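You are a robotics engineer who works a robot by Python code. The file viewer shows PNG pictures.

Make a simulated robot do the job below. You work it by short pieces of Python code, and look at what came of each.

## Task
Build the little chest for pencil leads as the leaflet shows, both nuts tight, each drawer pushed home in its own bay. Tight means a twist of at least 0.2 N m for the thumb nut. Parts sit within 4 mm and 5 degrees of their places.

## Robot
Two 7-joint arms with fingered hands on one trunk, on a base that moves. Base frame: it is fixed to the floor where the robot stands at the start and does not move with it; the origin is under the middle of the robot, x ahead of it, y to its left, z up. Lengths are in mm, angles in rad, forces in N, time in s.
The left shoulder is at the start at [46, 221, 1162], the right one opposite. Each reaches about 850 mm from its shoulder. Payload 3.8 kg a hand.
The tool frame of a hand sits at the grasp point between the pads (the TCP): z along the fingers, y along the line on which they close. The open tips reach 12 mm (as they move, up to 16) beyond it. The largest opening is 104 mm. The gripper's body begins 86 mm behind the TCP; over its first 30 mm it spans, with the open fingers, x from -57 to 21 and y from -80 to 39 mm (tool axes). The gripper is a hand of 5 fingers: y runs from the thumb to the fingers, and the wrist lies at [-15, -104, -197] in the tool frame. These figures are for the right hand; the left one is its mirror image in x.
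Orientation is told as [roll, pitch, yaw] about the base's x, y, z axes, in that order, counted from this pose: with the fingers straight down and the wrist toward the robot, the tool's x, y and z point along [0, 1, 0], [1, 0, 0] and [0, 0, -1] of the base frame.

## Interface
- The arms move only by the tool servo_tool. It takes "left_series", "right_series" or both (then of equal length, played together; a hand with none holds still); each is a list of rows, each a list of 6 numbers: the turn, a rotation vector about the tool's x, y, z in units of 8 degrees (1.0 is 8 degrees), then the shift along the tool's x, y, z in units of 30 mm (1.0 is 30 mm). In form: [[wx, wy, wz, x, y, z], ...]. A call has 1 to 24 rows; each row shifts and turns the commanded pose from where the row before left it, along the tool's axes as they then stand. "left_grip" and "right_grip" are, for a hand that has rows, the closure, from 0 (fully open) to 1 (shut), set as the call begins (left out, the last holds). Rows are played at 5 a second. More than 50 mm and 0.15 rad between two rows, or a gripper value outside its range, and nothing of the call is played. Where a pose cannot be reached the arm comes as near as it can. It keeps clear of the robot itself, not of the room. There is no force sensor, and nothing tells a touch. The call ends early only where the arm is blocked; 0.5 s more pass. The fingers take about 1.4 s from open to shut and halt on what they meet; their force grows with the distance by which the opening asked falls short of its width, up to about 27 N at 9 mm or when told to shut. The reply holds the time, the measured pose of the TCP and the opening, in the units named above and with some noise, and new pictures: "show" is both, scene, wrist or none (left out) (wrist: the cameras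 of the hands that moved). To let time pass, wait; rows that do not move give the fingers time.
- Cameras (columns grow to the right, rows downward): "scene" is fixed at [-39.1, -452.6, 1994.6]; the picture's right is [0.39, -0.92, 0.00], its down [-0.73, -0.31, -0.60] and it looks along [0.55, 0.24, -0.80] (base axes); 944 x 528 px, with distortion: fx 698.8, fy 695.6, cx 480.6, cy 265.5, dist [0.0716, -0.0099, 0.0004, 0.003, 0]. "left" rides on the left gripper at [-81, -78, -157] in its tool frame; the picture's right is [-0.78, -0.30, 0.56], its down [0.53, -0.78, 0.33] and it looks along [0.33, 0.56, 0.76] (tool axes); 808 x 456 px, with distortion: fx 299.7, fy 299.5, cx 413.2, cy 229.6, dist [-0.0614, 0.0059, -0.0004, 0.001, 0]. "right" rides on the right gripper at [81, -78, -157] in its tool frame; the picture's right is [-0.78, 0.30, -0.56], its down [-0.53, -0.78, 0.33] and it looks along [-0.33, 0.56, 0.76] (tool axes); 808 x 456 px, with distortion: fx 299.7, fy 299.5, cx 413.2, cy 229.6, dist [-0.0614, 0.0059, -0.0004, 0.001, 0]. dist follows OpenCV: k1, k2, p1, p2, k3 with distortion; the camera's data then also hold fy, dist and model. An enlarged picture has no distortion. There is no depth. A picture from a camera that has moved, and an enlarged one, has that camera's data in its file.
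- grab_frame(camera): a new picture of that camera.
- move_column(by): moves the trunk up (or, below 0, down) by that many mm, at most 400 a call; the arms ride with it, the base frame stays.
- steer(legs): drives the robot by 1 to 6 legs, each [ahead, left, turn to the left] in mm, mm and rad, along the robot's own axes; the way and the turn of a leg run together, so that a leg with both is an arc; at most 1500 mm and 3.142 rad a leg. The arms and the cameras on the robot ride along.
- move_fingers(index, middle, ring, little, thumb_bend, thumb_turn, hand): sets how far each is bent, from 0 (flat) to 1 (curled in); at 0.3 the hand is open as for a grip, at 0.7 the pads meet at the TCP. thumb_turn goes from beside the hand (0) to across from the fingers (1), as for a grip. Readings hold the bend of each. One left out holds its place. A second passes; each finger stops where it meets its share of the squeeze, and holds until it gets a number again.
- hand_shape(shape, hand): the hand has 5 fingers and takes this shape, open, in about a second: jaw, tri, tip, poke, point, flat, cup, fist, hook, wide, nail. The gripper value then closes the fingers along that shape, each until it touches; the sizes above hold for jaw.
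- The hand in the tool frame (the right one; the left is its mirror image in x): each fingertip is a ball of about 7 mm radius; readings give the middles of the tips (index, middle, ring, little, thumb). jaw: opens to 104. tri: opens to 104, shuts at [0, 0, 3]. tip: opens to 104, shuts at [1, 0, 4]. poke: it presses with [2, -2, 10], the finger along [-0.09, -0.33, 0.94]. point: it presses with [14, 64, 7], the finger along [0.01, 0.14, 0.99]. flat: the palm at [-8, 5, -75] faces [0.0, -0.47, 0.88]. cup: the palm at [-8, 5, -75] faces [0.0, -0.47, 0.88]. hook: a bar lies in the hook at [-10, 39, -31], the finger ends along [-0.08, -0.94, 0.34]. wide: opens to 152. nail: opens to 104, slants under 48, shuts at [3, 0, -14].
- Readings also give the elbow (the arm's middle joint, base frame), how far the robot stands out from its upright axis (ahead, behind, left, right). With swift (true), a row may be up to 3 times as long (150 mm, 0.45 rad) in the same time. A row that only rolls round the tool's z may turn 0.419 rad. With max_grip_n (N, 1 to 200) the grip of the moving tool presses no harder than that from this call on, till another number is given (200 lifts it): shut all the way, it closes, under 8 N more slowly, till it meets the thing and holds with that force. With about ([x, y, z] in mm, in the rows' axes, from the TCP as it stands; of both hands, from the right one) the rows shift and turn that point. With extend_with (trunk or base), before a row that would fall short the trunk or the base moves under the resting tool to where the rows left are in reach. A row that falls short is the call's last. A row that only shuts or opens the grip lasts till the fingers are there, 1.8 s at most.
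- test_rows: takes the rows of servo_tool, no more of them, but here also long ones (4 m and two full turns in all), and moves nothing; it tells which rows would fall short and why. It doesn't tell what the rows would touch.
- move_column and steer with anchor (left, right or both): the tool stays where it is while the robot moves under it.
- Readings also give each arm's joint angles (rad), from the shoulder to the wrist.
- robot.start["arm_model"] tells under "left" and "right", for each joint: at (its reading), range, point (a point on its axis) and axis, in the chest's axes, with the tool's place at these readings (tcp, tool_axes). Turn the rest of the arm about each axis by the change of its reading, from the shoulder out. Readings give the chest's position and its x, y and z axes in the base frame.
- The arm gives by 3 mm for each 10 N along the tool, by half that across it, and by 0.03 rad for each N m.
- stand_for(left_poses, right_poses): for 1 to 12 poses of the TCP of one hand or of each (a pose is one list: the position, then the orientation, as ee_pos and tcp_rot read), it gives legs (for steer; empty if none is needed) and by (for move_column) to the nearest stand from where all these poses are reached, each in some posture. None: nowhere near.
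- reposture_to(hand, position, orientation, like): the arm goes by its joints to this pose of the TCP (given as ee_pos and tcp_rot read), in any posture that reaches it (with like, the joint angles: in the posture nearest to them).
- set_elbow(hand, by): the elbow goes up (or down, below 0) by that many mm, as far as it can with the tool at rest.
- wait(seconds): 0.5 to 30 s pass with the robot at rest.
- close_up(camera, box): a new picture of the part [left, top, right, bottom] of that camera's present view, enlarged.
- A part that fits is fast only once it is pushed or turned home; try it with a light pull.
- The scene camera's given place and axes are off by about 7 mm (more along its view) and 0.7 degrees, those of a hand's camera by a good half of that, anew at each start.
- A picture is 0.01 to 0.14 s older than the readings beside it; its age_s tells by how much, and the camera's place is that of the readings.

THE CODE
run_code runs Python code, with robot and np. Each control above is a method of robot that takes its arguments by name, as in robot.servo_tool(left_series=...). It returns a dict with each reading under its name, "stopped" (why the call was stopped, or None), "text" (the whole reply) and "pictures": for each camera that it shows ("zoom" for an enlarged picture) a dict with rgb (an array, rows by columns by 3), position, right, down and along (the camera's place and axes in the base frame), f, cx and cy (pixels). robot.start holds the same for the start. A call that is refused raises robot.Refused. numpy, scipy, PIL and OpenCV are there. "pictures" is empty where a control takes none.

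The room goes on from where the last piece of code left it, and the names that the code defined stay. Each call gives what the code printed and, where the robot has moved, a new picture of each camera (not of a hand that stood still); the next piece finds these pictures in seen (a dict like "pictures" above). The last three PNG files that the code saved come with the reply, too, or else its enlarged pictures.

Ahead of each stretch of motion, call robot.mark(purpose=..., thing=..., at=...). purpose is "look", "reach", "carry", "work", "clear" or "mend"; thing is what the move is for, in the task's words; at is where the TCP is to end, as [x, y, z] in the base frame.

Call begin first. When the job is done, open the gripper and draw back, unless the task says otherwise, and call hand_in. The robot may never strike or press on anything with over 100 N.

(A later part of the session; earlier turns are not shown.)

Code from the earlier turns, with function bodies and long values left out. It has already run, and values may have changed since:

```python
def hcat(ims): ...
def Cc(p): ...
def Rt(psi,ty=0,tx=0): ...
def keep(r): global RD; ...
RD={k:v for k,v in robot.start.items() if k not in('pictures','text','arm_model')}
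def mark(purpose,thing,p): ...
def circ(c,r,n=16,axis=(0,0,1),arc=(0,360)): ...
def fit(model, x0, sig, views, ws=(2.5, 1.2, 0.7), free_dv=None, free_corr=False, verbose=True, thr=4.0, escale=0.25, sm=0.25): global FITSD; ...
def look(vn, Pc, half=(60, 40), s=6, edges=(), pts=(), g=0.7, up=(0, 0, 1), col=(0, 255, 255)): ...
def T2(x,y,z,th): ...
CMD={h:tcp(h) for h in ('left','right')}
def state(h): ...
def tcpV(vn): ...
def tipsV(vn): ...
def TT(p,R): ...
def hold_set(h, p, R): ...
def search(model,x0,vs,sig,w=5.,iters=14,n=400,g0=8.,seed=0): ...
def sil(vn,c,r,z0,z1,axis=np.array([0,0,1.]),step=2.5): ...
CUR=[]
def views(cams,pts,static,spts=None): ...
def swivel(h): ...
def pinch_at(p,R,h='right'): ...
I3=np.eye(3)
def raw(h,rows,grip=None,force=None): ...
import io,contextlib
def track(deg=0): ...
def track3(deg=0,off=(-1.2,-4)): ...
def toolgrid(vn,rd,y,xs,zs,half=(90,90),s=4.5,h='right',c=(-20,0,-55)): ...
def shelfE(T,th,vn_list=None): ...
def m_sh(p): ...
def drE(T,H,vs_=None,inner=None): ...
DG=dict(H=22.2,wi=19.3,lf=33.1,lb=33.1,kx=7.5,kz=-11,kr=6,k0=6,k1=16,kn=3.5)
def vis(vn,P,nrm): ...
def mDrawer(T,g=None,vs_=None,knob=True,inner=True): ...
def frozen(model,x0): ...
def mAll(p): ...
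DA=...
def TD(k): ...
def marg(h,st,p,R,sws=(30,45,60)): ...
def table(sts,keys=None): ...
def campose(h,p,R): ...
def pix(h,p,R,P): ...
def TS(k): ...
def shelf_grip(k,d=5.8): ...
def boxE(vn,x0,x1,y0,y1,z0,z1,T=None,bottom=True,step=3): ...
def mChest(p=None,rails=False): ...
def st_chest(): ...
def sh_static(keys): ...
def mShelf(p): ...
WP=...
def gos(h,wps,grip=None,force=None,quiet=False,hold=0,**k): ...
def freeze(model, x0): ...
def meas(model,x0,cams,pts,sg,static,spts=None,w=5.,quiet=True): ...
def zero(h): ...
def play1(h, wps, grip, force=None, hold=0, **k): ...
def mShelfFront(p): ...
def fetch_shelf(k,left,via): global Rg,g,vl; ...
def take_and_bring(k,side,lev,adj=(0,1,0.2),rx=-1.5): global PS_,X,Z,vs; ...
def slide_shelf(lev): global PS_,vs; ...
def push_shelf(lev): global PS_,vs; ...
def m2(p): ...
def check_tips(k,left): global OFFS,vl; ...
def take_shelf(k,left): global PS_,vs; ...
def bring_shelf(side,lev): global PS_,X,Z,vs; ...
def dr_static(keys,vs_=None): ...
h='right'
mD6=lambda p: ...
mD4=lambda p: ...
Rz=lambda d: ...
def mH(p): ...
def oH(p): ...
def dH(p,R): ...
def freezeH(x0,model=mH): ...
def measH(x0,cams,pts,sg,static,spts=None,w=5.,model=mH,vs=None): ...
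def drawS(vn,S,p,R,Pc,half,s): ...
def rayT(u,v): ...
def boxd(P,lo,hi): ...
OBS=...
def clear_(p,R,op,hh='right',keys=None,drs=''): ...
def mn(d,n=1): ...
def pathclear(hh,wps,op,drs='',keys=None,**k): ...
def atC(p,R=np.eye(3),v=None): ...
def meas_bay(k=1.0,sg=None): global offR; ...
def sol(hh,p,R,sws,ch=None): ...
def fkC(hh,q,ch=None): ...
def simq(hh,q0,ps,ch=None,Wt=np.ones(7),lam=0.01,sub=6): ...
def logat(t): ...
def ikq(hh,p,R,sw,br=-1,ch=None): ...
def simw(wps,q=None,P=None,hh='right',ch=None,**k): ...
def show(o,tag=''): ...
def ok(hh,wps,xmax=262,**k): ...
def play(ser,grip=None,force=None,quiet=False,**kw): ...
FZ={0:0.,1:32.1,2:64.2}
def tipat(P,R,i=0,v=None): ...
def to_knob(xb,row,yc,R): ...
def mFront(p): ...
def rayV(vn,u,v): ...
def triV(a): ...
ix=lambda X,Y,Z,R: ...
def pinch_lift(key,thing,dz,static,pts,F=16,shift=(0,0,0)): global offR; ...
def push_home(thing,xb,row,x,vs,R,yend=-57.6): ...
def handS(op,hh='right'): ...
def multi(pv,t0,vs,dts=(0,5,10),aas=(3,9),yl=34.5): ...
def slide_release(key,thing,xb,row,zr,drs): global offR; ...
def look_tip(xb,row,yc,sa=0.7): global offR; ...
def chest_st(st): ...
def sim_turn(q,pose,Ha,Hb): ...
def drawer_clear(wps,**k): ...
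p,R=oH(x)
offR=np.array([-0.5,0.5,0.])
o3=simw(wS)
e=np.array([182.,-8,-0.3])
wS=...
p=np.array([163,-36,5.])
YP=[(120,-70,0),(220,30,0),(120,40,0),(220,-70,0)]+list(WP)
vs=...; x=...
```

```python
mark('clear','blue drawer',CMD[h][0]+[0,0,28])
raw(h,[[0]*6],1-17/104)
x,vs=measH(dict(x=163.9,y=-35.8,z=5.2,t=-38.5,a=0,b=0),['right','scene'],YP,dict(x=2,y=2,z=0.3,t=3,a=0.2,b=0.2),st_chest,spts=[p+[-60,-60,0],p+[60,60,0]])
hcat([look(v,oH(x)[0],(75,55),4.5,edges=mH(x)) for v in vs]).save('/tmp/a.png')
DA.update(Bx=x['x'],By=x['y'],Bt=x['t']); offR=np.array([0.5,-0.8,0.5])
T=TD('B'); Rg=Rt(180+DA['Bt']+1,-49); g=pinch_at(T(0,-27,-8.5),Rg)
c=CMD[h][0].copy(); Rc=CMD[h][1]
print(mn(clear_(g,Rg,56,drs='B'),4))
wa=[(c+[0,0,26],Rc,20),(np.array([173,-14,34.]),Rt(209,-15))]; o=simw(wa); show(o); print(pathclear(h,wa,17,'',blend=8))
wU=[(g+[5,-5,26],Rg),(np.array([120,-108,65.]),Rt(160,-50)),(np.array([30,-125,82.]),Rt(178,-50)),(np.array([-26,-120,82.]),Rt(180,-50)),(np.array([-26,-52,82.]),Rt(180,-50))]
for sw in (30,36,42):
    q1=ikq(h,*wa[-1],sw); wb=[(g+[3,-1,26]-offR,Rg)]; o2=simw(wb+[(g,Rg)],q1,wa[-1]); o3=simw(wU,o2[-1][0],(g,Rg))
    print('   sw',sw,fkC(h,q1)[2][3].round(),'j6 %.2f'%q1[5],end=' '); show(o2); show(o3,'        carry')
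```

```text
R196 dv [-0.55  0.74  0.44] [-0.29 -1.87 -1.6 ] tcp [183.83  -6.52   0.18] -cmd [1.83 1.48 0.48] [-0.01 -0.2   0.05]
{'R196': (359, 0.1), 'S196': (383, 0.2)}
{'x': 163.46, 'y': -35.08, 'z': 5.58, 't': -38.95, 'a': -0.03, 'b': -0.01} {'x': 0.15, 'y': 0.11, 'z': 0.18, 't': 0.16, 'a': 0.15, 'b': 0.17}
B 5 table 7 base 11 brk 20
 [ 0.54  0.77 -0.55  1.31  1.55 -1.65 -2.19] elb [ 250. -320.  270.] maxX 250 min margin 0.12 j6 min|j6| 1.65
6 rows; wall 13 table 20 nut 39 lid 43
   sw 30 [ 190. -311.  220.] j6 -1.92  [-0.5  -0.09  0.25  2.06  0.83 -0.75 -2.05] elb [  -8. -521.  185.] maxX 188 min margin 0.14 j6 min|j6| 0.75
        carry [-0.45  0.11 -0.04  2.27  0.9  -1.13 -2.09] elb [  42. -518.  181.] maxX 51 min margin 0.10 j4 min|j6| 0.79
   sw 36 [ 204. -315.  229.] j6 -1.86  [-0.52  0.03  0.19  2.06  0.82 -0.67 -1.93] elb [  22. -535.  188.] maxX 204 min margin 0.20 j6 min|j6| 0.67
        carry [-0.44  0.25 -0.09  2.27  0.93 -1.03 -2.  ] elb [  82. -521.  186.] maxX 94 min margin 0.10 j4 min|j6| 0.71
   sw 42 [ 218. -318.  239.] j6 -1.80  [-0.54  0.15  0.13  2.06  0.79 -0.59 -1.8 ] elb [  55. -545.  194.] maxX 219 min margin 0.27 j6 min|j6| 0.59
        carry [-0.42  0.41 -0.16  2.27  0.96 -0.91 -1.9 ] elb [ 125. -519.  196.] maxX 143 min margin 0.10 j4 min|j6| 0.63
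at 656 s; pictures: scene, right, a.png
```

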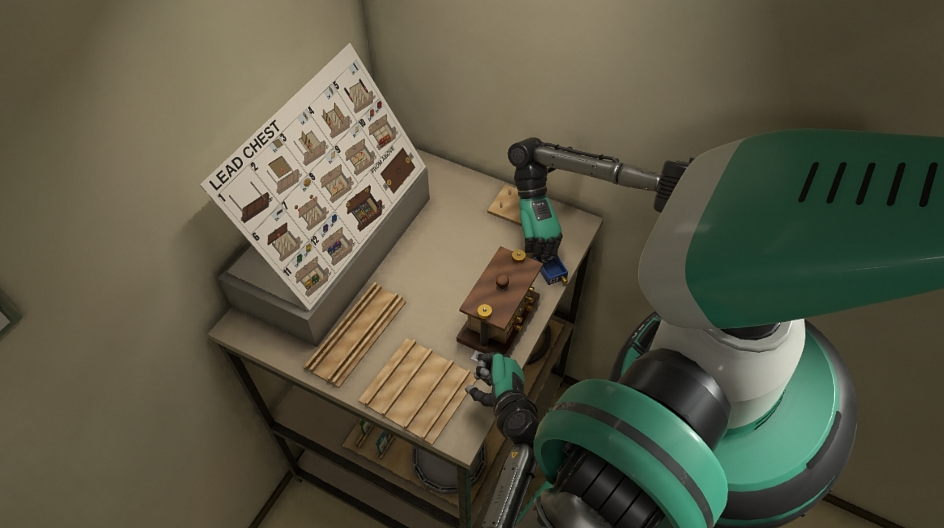

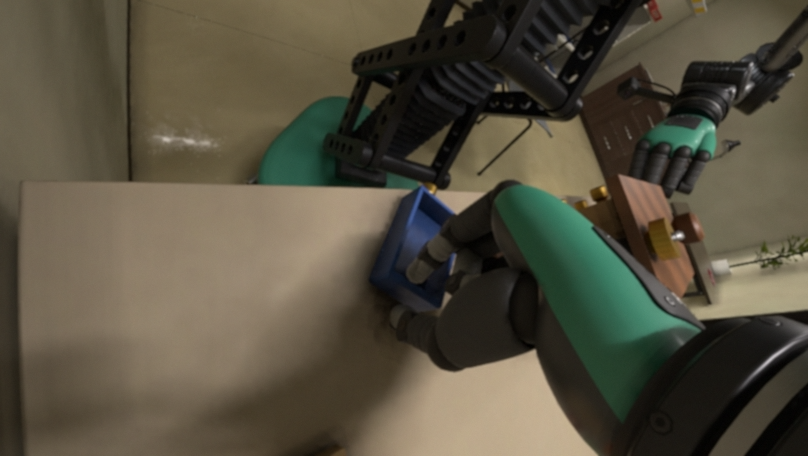

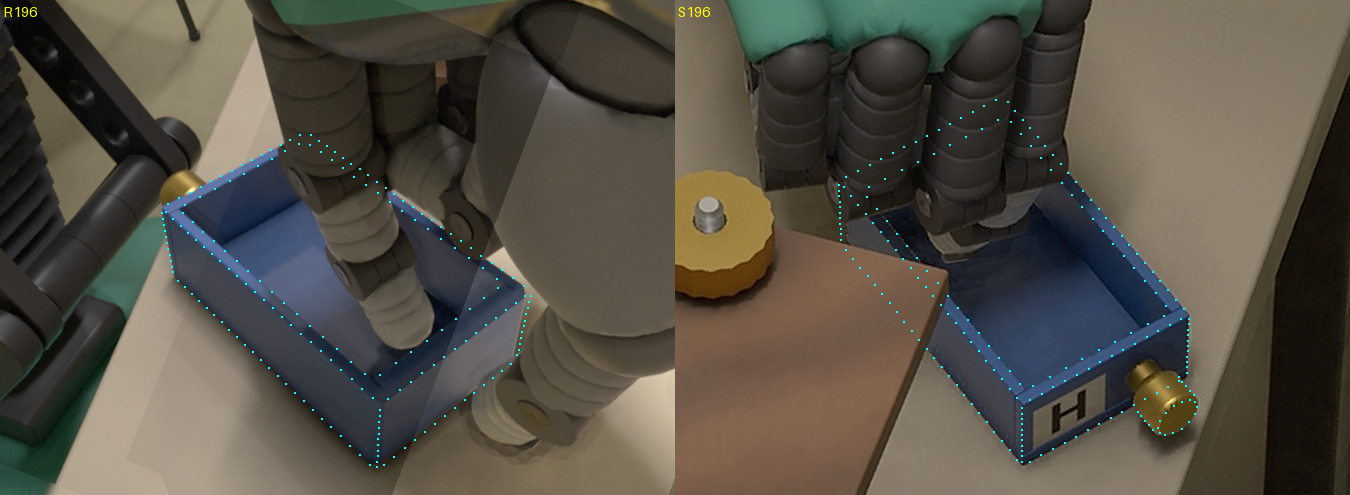

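```python
wa=[(c+[-2,0,26],Rc,20),(np.array([170,-14,34.]),Rt(209,-15))]
mark('reach','blue drawer',g)
gos(h,wa,blend=8)
zt=fkC(h,ikq(h,*wa[-1],35))[2][3][2]
keep(robot.set_elbow(hand=h,by=float(zt-Cc(RD['right_elbow'])[2]))); state(h); print(swivel(h))
wb=[(g+[3,-2,26]-offR,Rg)]; show(simw(wb)); print(pathclear(h,wb,56,'B'))
gos(h,wb,grip=1-56/104,hold=2)
vs=views(['right'],YP,lambda:dr_static('B')+st_chest()); vn=vs[0]
print((tipsV(vn)[[0,4]]-T(0,0,0))@Rz(DA['Bt']))
look(vn,T(0,-15,0),(70,55),6,edges=mDrawer(T),pts=list(tipsV(vn)[[0,4]])).save('/tmp/a.png')
```

```text
right t 658.1 p [171.2  -14.74  34.16] err [ 1.2  -0.74  0.16] rot err(deg) [-0.36 -0.27  0.12] w 18.6 elb [ 251. -320.  272.] q [ 0.53  0.76 -0.54  1.32  1.55 -1.65 -2.18] chz 1269.7
right t 659.1 p [169.69 -14.56  34.76] err [-0.31 -0.56  0.76] rot err(deg) [-0.27 -0.08  0.34] w 18.6 elb [ 204. -316.  230.] q [ 0.42  0.54 -0.18  1.32  1.23 -1.86 -2.23] chz 1269.9
36.0
 [-0.53  0.02  0.22  2.14  0.79 -0.75 -1.89] elb [  18. -536.  190.] maxX 201 min margin 0.20 j6 min|j6| 0.75
11 rows; B 13 lid 21 wall 31 table 32
right t 661.8 p [148.3  -58.57  26.76] err [1.14 0.23 1.75] rot err(deg) [-0.15  0.11 -0.04] w 54.2 elb [  65. -547.  201.] q [-0.56  0.17  0.15  2.14  0.76 -0.64 -1.72] chz 1269.9
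search score 0.301  shift [ 1.91  2.06 -0.34  0.03  0.    0.12]
{'R197': (502, 0.11)}
R197 dv [-1.77 -1.99  0.07] [ 0.52  0.98 -1.2 ] tcp [147.85 -61.    25.24] -cmd [ 0.69 -2.19  0.22] [-0.11  0.13 -0.05]
[[-31.29 -27.58  16.93]
 [ 39.51 -27.18  17.82]]
at 662 s; pictures: scene, right, a.png
```

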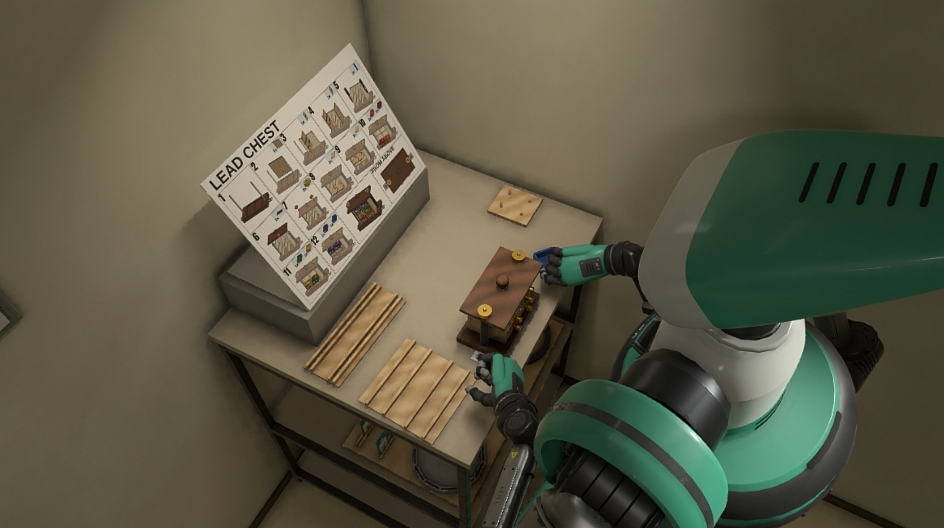

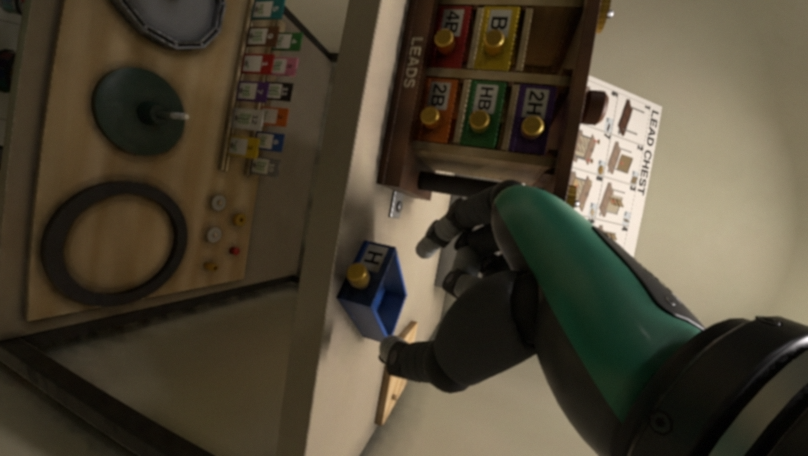

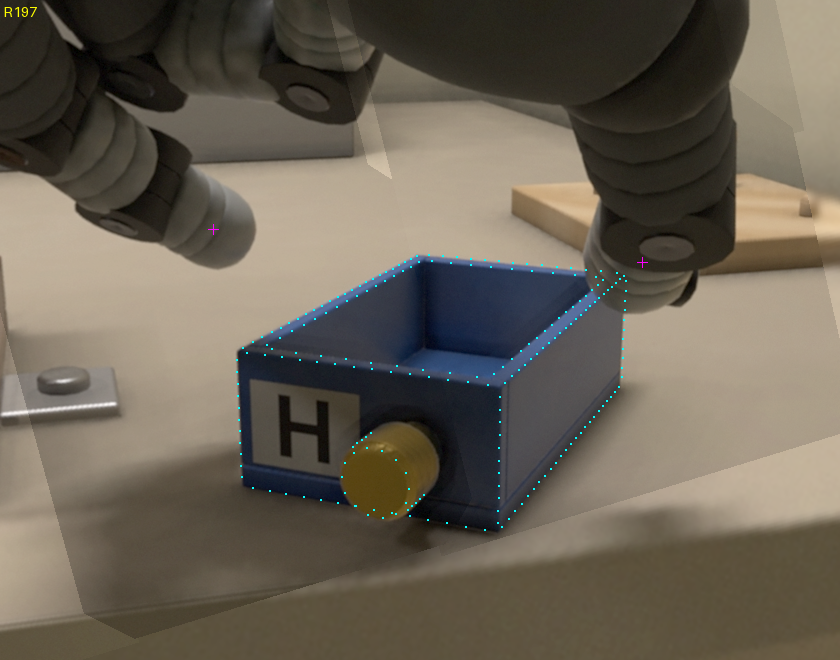

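```python
offR=tcpV(vn)[0]-CMD[h][0]
g2=CMD[h][0]+Rz(DA['Bt'])@[-3.9,0.2,-26.2]
gos(h,[(g2+[0,0,14],Rg,16),(g2,Rg,9)],hold=1,blend=5)
x,vs=pinch_lift('B','blue drawer',26,st_chest,YP,shift=(6,-7,0))
wps=[atC((135,-88,62),Rz(-22)),atC((62,-100,85),Rz(-3)),atC((-15,-98,87.8),I3),atC((-26.1,-90,87.8),I3),atC((-26.1,-82,87.8),I3,14)]
OBS['knobs']=((-24,-52,5),(41,-36,83))
print(pathclear(h,wps,40,''),'| drawer',drawer_clear(wps[:3])); show(simw(wps+[atC((-26.1,-22,88))])); print(ok(h,wps))
```

```text
right t 662.8 p [145.82 -56.25  -0.24] err [ 1.57 -0.05  0.95] rot err(deg) [-0.15  0.11  0.08] w 54.2 elb [  78. -547.  200.] q [-0.55  0.24  0.09  2.05  0.76 -0.55 -1.7 ] chz 1269.8
[[1.4, 26.1, 3.5], [0.3, -26.9, 2.8]] 38.7
right t 665.5 p [151.03 -62.78  25.26] err [0.77 0.41 0.45] rot err(deg) [-0.24  0.18  0.08] w 38.7 elb [  82. -556.  207.] q [-0.58  0.25  0.13  2.15  0.75 -0.6  -1.66] chz 1269.8
R198 dv [-2.07 -1.12 -0.47] [-0.7  -0.77  0.34] tcp [150.62 -64.59  25.64] -cmd [ 0.36 -1.4   0.83] [-0.34  0.04  0.17]
{'R198': (570, 0.15), 'S198': (290, 0.22)}
{'x': 167.5, 'y': -41.91, 'z': 31.16, 't': -38.87, 'a': -2.14, 'b': -1.29} {'x': 0.19, 'y': 0.17, 'z': 0.21, 't': 0.19, 'a': 0.18, 'b': 0.27}
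tips [[-25.2, -26.7, -9.4], [27.8, -25.6, -9.2]] [[1.4, 26.1, 3.5], [0.3, -26.9, 2.8]]
9 rows; lid 32 table 38 base 40 knobs 46 | drawer knobs 9 lid 17 body 24 table 29
 [-0.38  0.56 -0.22  2.25  1.05 -0.78 -1.86] elb [ 167. -509.  211.] maxX 195 min margin 0.11 j4 min|j6| 0.50
True
at 666 s; pictures: scene, right, a.png
```

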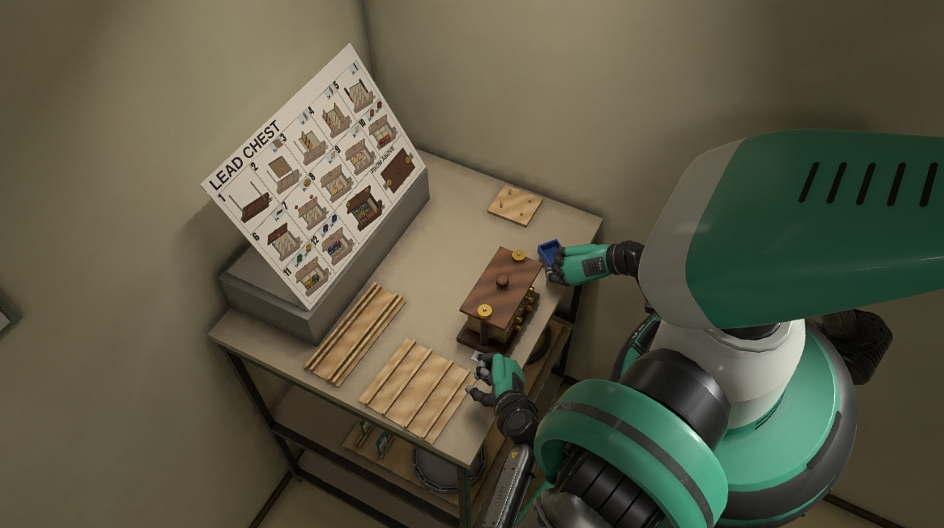

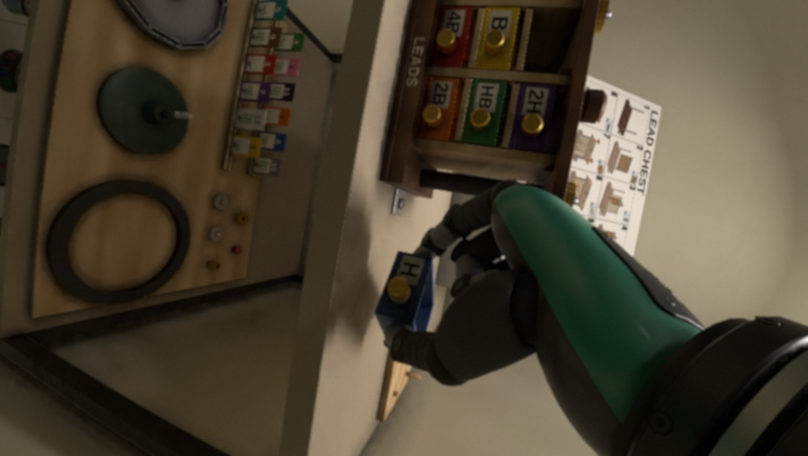

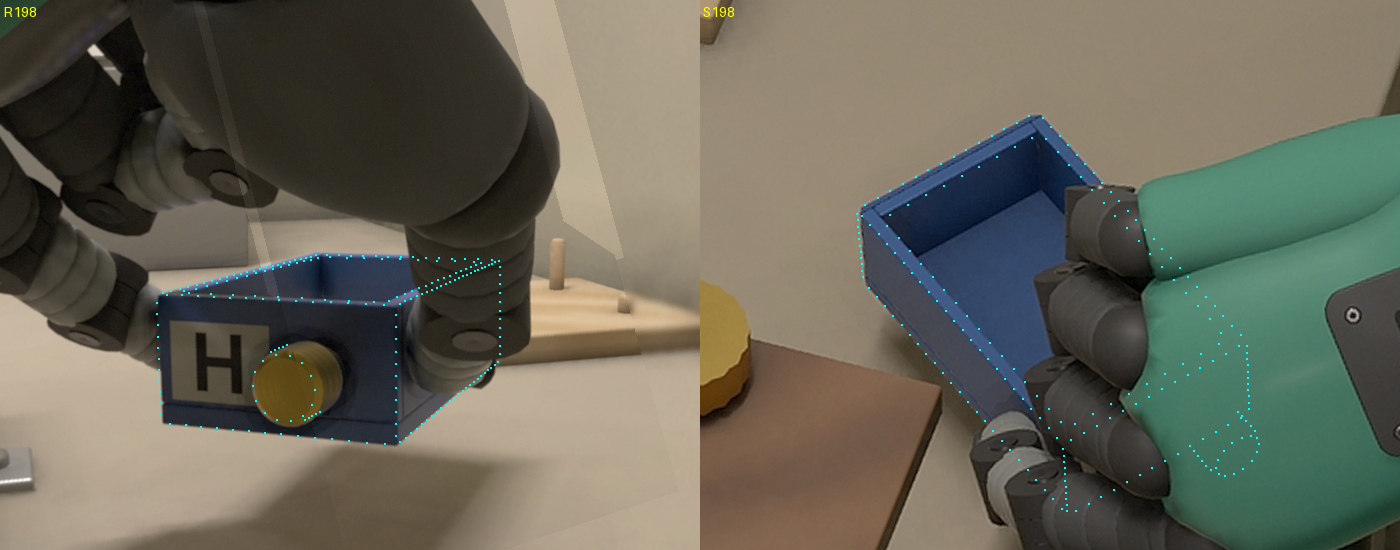

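```python
mark('carry','blue drawer',wps[-1][0]+[0,58,0])
gos(h,wps,hold=3)
x,vs=meas_bay(sg=dict(x=2,y=2,z=2.5,t=2,a=3,b=2))
```

```text
right t 668.0 p [ -24.63 -108.79   78.96] err [ 0.86 -0.16 -1.42] rot err(deg) [-0.11 -0.28 -0.03] w 37.5 elb [ 183. -561.  253.] q [-0.65  0.65 -0.14  2.38  1.08 -0.65 -1.93] chz 1272.2
R199 dv [ 0.24  0.39 -0.28] [ 0.02 -2.99 -1.17] tcp [ -24.08 -109.88   79.94] -cmd [ 1.41 -1.25 -0.44] [-0.21 -0.35 -0.09]
L199 dv [ 0.26 -0.59  0.03] [-0.43  0.2  -0.33] tcp [-177.43  -37.47   51.52] -cmd [-0.25 -1.41  0.06] [ 0.16  0.02 -0.07]
{'R199': (593, 0.12), 'L199': (498, 0.14), 'S199': (541, 0.26)}
{'x': -24.58, 'y': -81.95, 'z': 85.76, 't': -0.37, 'a': -0.44, 'b': 0.81} {'x': 0.1, 'y': 0.12, 'z': 0.1, 't': 0.17, 'a': 0.14, 'b': 0.21}
back bottom L [-46.72 -44.88  62.79] R [ -2.62 -45.17  62.17] back top [-24.34 -44.85  85.48] front top [ -24.82 -119.05   86.04]
tips [[-25.4, -26.7, -9.4], [27.1, -25.5, -8.6]] w 37.5
at 668 s; pictures: scene, right, a.png
```

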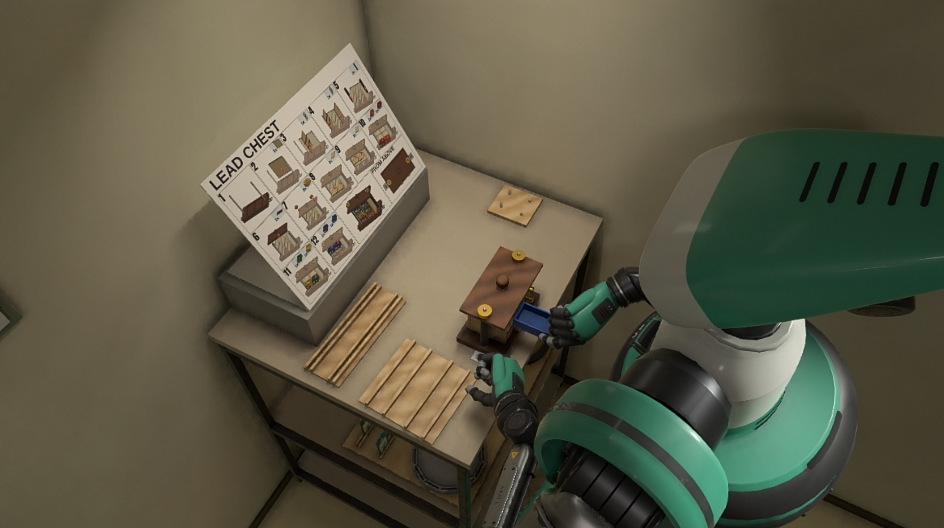

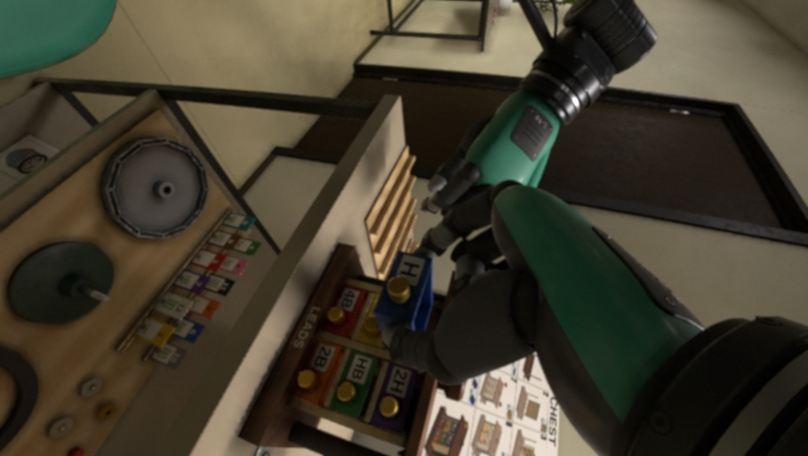

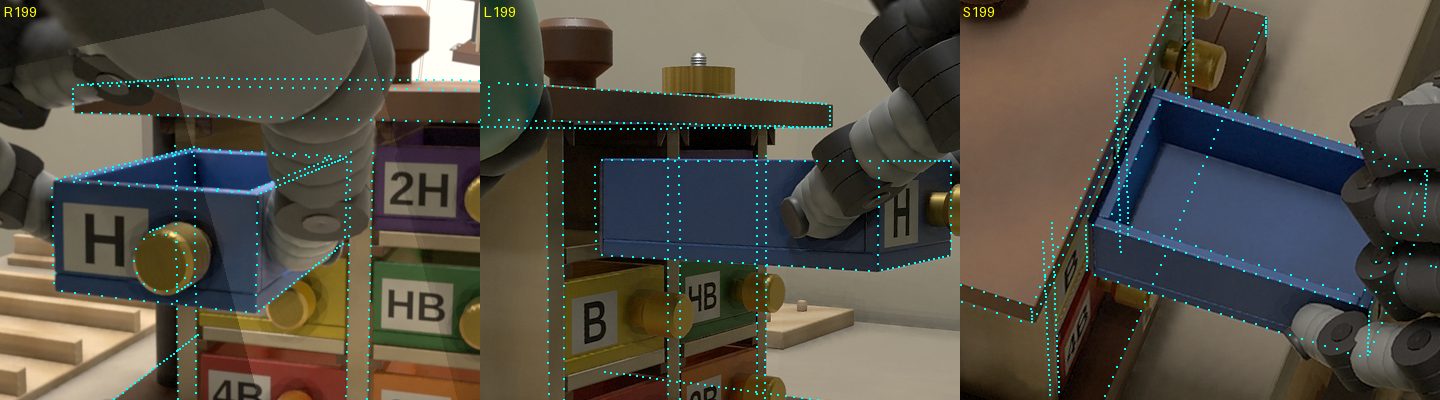

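```python
wB=[atC((-26.3,-79.5,87.9),I3,3),atC((-26.3,-67,87.8),I3,4)]
gos(h,wB,hold=1,blend=1)
x,vs=meas_bay(sg=dict(x=1.5,y=3,z=2,t=2,a=2,b=2))
```

```text
right t 669.6 p [-26.99 -94.73  82.46] err [-0.04 -1.1   0.25] rot err(deg) [-0.53  0.12  0.17] w 37.5 elb [ 175. -549.  238.] q [-0.58  0.63 -0.16  2.36  1.06 -0.69 -1.9 ] chz 1271.9
R200 dv [-0.15 -0.56 -0.76] [-1.07 -1.73 -0.59] tcp [-25.24 -94.53  81.84] -cmd [ 1.71 -0.89 -0.37] [-0.46  0.   -0.01]
L200 dv [ 0.2  -0.55  0.02] [-0.76  0.   -0.54] tcp [-177.47  -37.26   51.46] -cmd [-0.3 -1.2 -0. ] [ 0.14  0.02 -0.08]
{'R200': (588, 0.11), 'L200': (483, 0.14), 'S200': (503, 0.23)}
{'x': -25.93, 'y': -66.55, 'z': 87.74, 't': 0.05, 'a': -0.31, 'b': 0.42} {'x': 0.1, 'y': 0.13, 'z': 0.1, 't': 0.18, 'a': 0.14, 'b': 0.21}
back bottom L [-48.18 -29.59  64.7 ] R [ -4.08 -29.56  64.38] back top [-25.96 -29.45  87.54] front top [ -25.9  -103.65   87.94]
tips [[-25.4, -26.7, -9.4], [27.1, -25.5, -8.6]] w 37.5
at 670 s; pictures: scene, right, a.png
```

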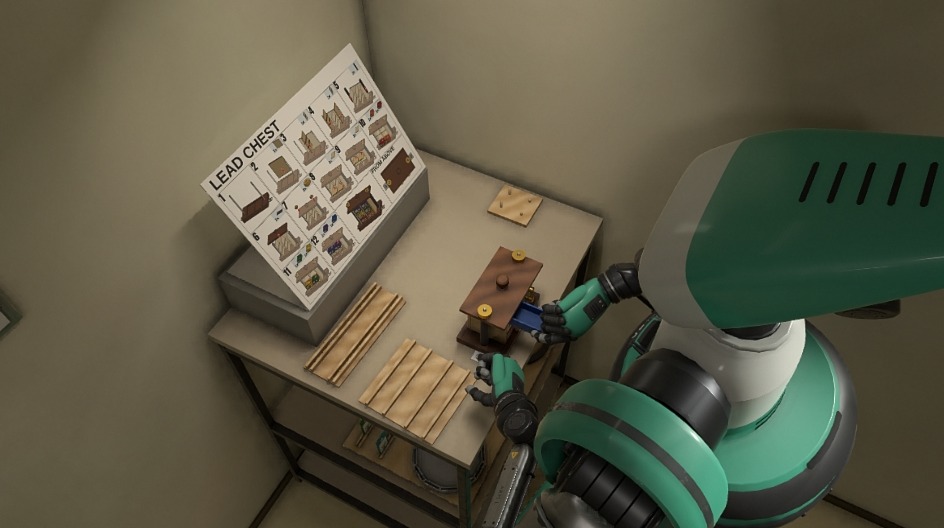

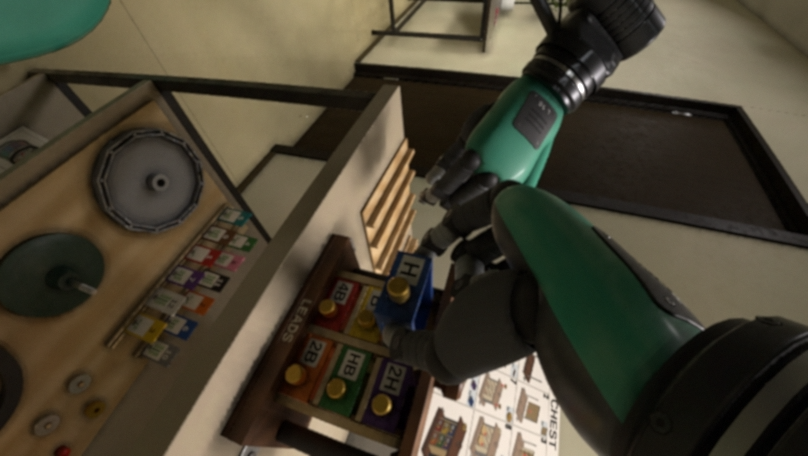

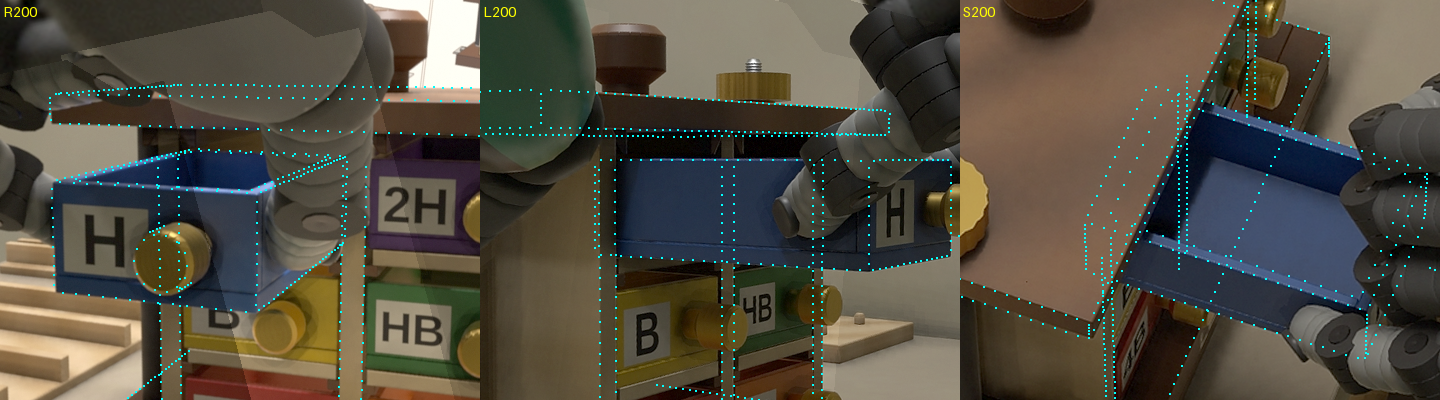

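```python
del OBS['knobs']; RK=Rt(181,-52)
x,vs=slide_release('B','blue drawer',-26.1,2,87.9,'')
```

```text
yc -23.0 body 3 lid 5 nut 57
right t 670.9 p [-26.45 -50.97  82.26] err [ 0.65 -0.92  0.03] rot err(deg) [ 0.09 -0.18  0.1 ] w 37.5 elb [ 169. -512.  217.] q [-0.39  0.57 -0.23  2.26  1.02 -0.76 -1.86] chz 1271.9
4 rows; lid 15 body 17 nut 64 sleeve 71 at home: body 11 lid 12
right t 673.6 p [ 15.62 -87.84  79.76] err [ 1.56 -0.41  0.68] rot err(deg) [-0.03  0.11  0.03] w 51.5 elb [ 200. -549.  256.] q [-0.6   0.71 -0.06  2.3   1.26 -0.66 -2.03] chz 1271.8
R201 dv [-1.77 -1.05 -0.26] [-0.85 -1.22 -0.35] tcp [ 15.2  -87.89  79.18] -cmd [ 1.15 -0.46  0.1 ] [-0.   0.  -0.1]
L201 dv [ 0.18 -0.51  0.02] [-0.94  0.07 -0.  ] tcp [-177.58  -37.29   51.41] -cmd [-0.4  -1.23 -0.05] [ 0.13  0.02 -0.05]
{'R201': (534, 0.14), 'L201': (496, 0.14)}
{'x': -26.45, 'y': -22.7, 'z': 87.03, 't': -0.26, 'a': -0.32, 'b': -0.04} {'x': 0.35, 'y': 0.23, 'z': 0.33, 't': 0.4, 'a': 0.47, 'b': 0.24}
knob end [-17.68 -75.    76.03] front Y -59.86 index [-17.64 -85.17  76.69]
at 674 s; pictures: scene, right, a.png
```

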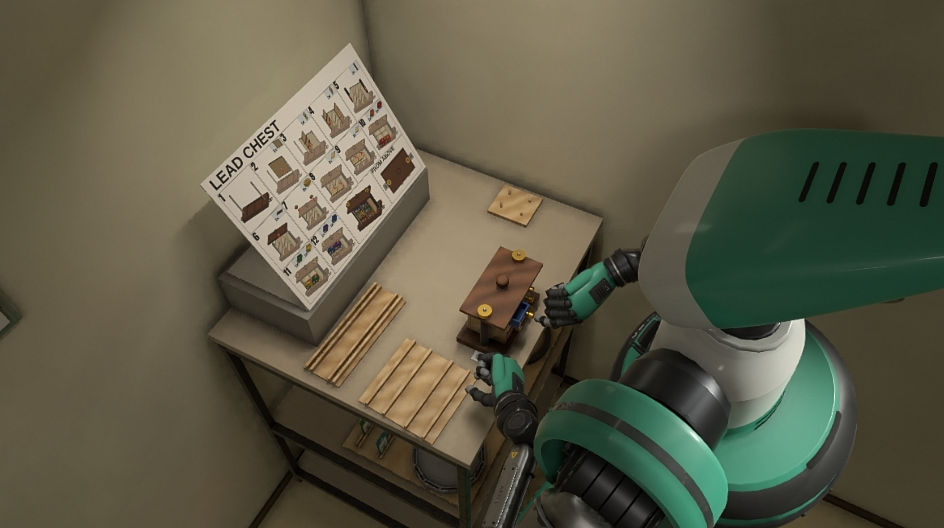

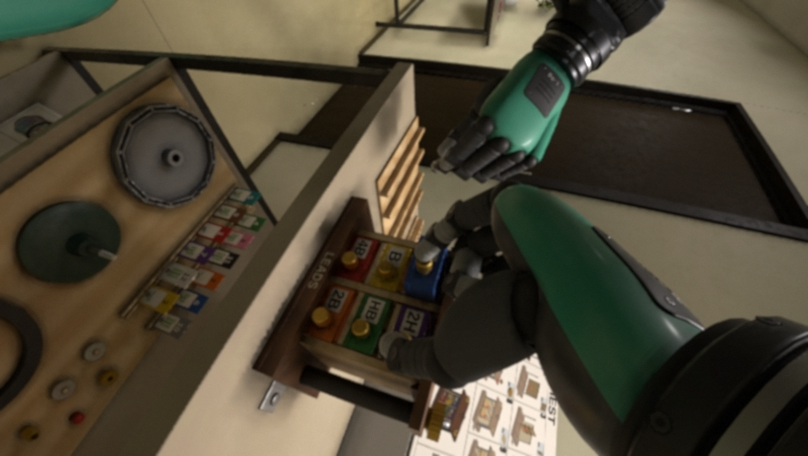

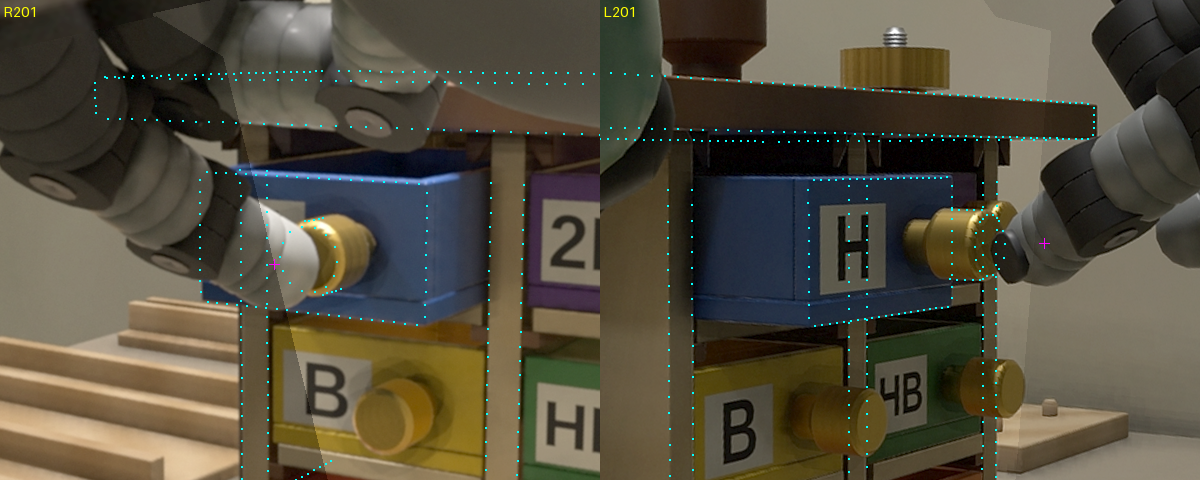

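```python
x=dict(x); x['z']+=1.0
x,vs=push_home('blue drawer',-26.0,2,x,vs,RK,yend=-55.8)
```

```text
right t 675.2 p [ 13.68 -60.61  78.56] err [-0.33 -2.55 -0.56] rot err(deg) [-0.26  0.05  0.37] w 51.1 elb [ 198. -521.  240.] q [-0.45  0.69 -0.13  2.24  1.23 -0.71 -1.97] chz 1271.8
R202 dv [-0.45 -1.2   0.01] [-0.54 -1.39 -1.09] tcp [ 15.26 -61.1   79.17] -cmd [ 1.25 -3.04  0.05] [-0.3  -0.06  0.29]
L202 dv [-0.01  0.83  0.99] [0.01 0.99 0.82] tcp [-177.71  -38.33   51.93] -cmd [-0.53 -2.27  0.47] [ 0.1   0.06 -0.01]
{'R202': (520, 0.11), 'L202': (468, 0.15)}
{'x': -25.29, 'y': 1.15, 'z': 87.32, 't': -0.65, 'a': -0.27, 'b': -0.06} {'x': 0.37, 'y': 0.24, 'z': 0.34, 't': 0.41, 'a': 0.49, 'b': 0.26}
knob end [-16.87 -51.2   76.28] front Y -36.0 index [-16.38 -59.36  75.81]
at 675 s; pictures: scene, right, a.png
```

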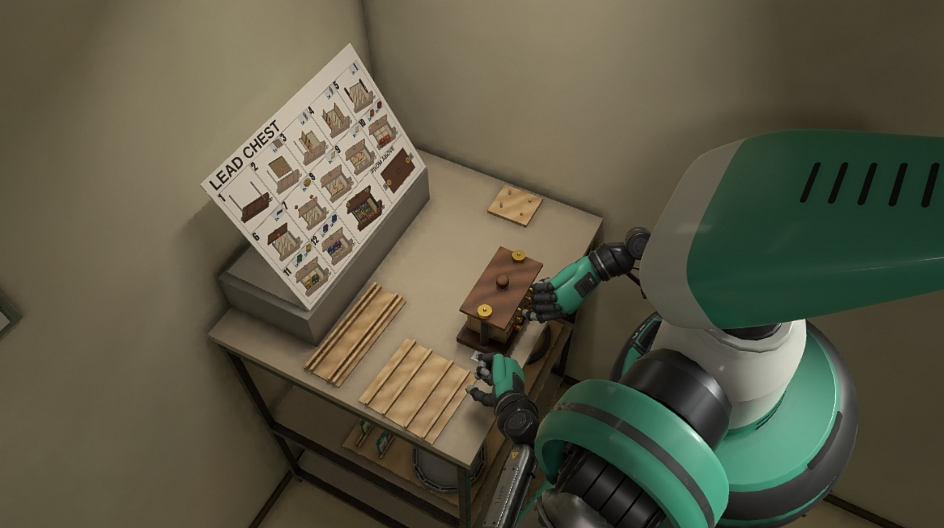

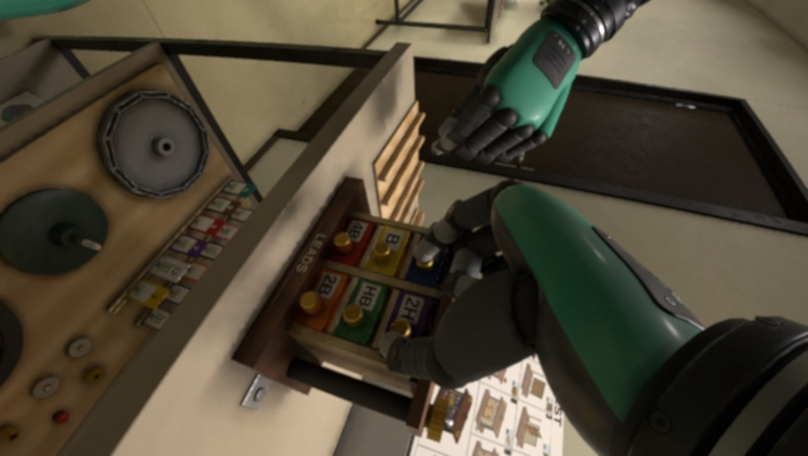

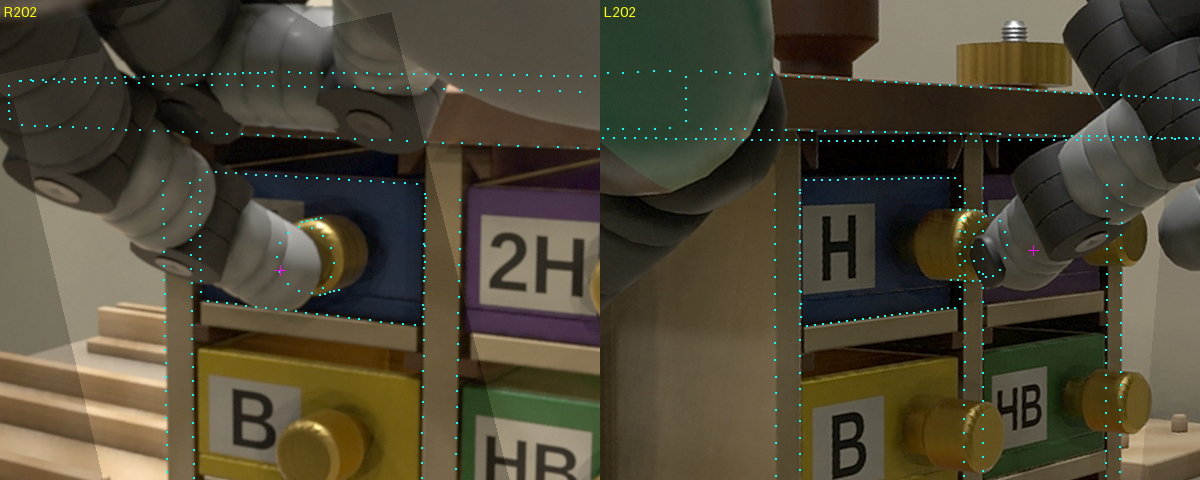

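```python
fin=(np.array([160,-105,85.]),Rt(156,-50))
w1=[(CMD[h][0]+[3,-28,0],RK)]; w2=[(np.array([90,-108,85.]),Rt(168,-51)),fin]
show(simw(w1+w2)); print(pathclear(h,w1+w2,104))
mark('clear','chest',fin[0])
gos(h,w1)
gos(h,w2,grip=0,hold=2)
vs=views(['right','left','scene'],list(WP)+[(-50,-55,0),(50,-55,0),(-90,0,130),(90,0,130)],st_chest,spts=[(-100,-60,0),(100,-60,0),(-100,50,130),(100,50,130)])
def mKnob(p):
    q,R=oH(p); Tq=TT(q,R); E=[]; ey=R[:,1]; g=DG; c=Tq(g['kx'],-37.1,g['kz'])
    for vn in CUR:
        if vn[0]!='S': E+=sil(vn,c,g['kr'],g['k0']+1,g['k1']-1.2,-ey,0.8)+[(circ(c-ey*g['k1'],g['kr']-0.7,24,ey),[vn])]
    return E
FIN={}; E=[]
for nm,xb,row in [('red',-26.1,0),('orange',25.7,0),('yellow',-26.1,1),('green',25.7,1),('blue',-26.1,2),('purple',25.7,2)]:
    x0=dict(x=xb,y=1.2,z=FZ[row]+23.2,t=0,a=0,b=0); buf=io.StringIO()
    with contextlib.redirect_stdout(buf):
        x=search(freezeH(x0,mKnob),x0,vs[:2],dict(x=0.8,y=1.5,z=0.6),3.); x=fit(freezeH(x,mKnob),x,dict(x=1,y=1,z=1,t=.01,a=.01,b=.01),vs[:2],ws=(0.7,0.5))
    FIN[nm]=x; E+=mKnob(x); print(nm,'x %.1f front Y %.1f bottom Z %.1f'%(x['x'],x['y']-37.1,x['z']-23))
hcat([look(v,(0,-37,55),(95,80),4.2,edges=E) for v in vs[:2]]).save('/tmp/a.png')
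look(vs[2],(0,-10,60),(120,100),4.5).save('/tmp/b.png')
```

```text
[-0.85  0.62  0.33  2.3   1.3  -0.56 -1.88] elb [ 175. -601.  284.] maxX 200 min margin 0.17 j4 min|j6| 0.56
6 rows; lid 23 body 27 nut 52 sleeve 55
right t 676.0 p [ 18.03 -86.55  80.16] err [ 1.01 -0.49  1.04] rot err(deg) [-0.03  0.06  0.2 ] w 50.9 elb [ 199. -549.  261.] q [-0.59  0.73 -0.06  2.3   1.27 -0.66 -2.02] chz 1271.8
right t 677.7 p [ 160.71 -105.18   84.46] err [ 0.71 -0.18 -0.54] rot err(deg) [ 0.02 -0.14  0.16] w 97.6 elb [ 179. -599.  283.] q [-0.85  0.62  0.33  2.31  1.29 -0.56 -1.87] chz 1270.3
search score 0.325  shift [0.86 1.27 0.28 0.01 0.01 0.03]
{'R203': (491, 0.13)}
R203 dv [-1.05 -0.85  0.04] [-1.29 -0.67 -0.27] tcp [ 160.52 -107.01   84.87] -cmd [ 0.52 -2.01 -0.13] [-0.06 -0.17  0.08]
search score 0.275  shift [-0.28 -1.08 -1.31  0.02 -0.14 -0.05]
{'L203': (425, 0.14)}
L203 dv [0.11 0.99 0.95] [-0.03  0.94  0.77] tcp [-177.66  -37.68   51.69] -cmd [-0.48 -1.62  0.23] [ 0.06  0.06 -0.01]
red x -25.4 front Y -36.9 bottom Z 0.7
orange x 25.8 front Y -36.9 bottom Z 0.6
yellow x -26.5 front Y -36.1 bottom Z 32.7
green x 25.4 front Y -36.7 bottom Z 32.4
blue x -26.8 front Y -34.9 bottom Z 64.5
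purple x 25.1 front Y -35.6 bottom Z 64.5
at 679 s; pictures: scene, right, a.png, b.png
```

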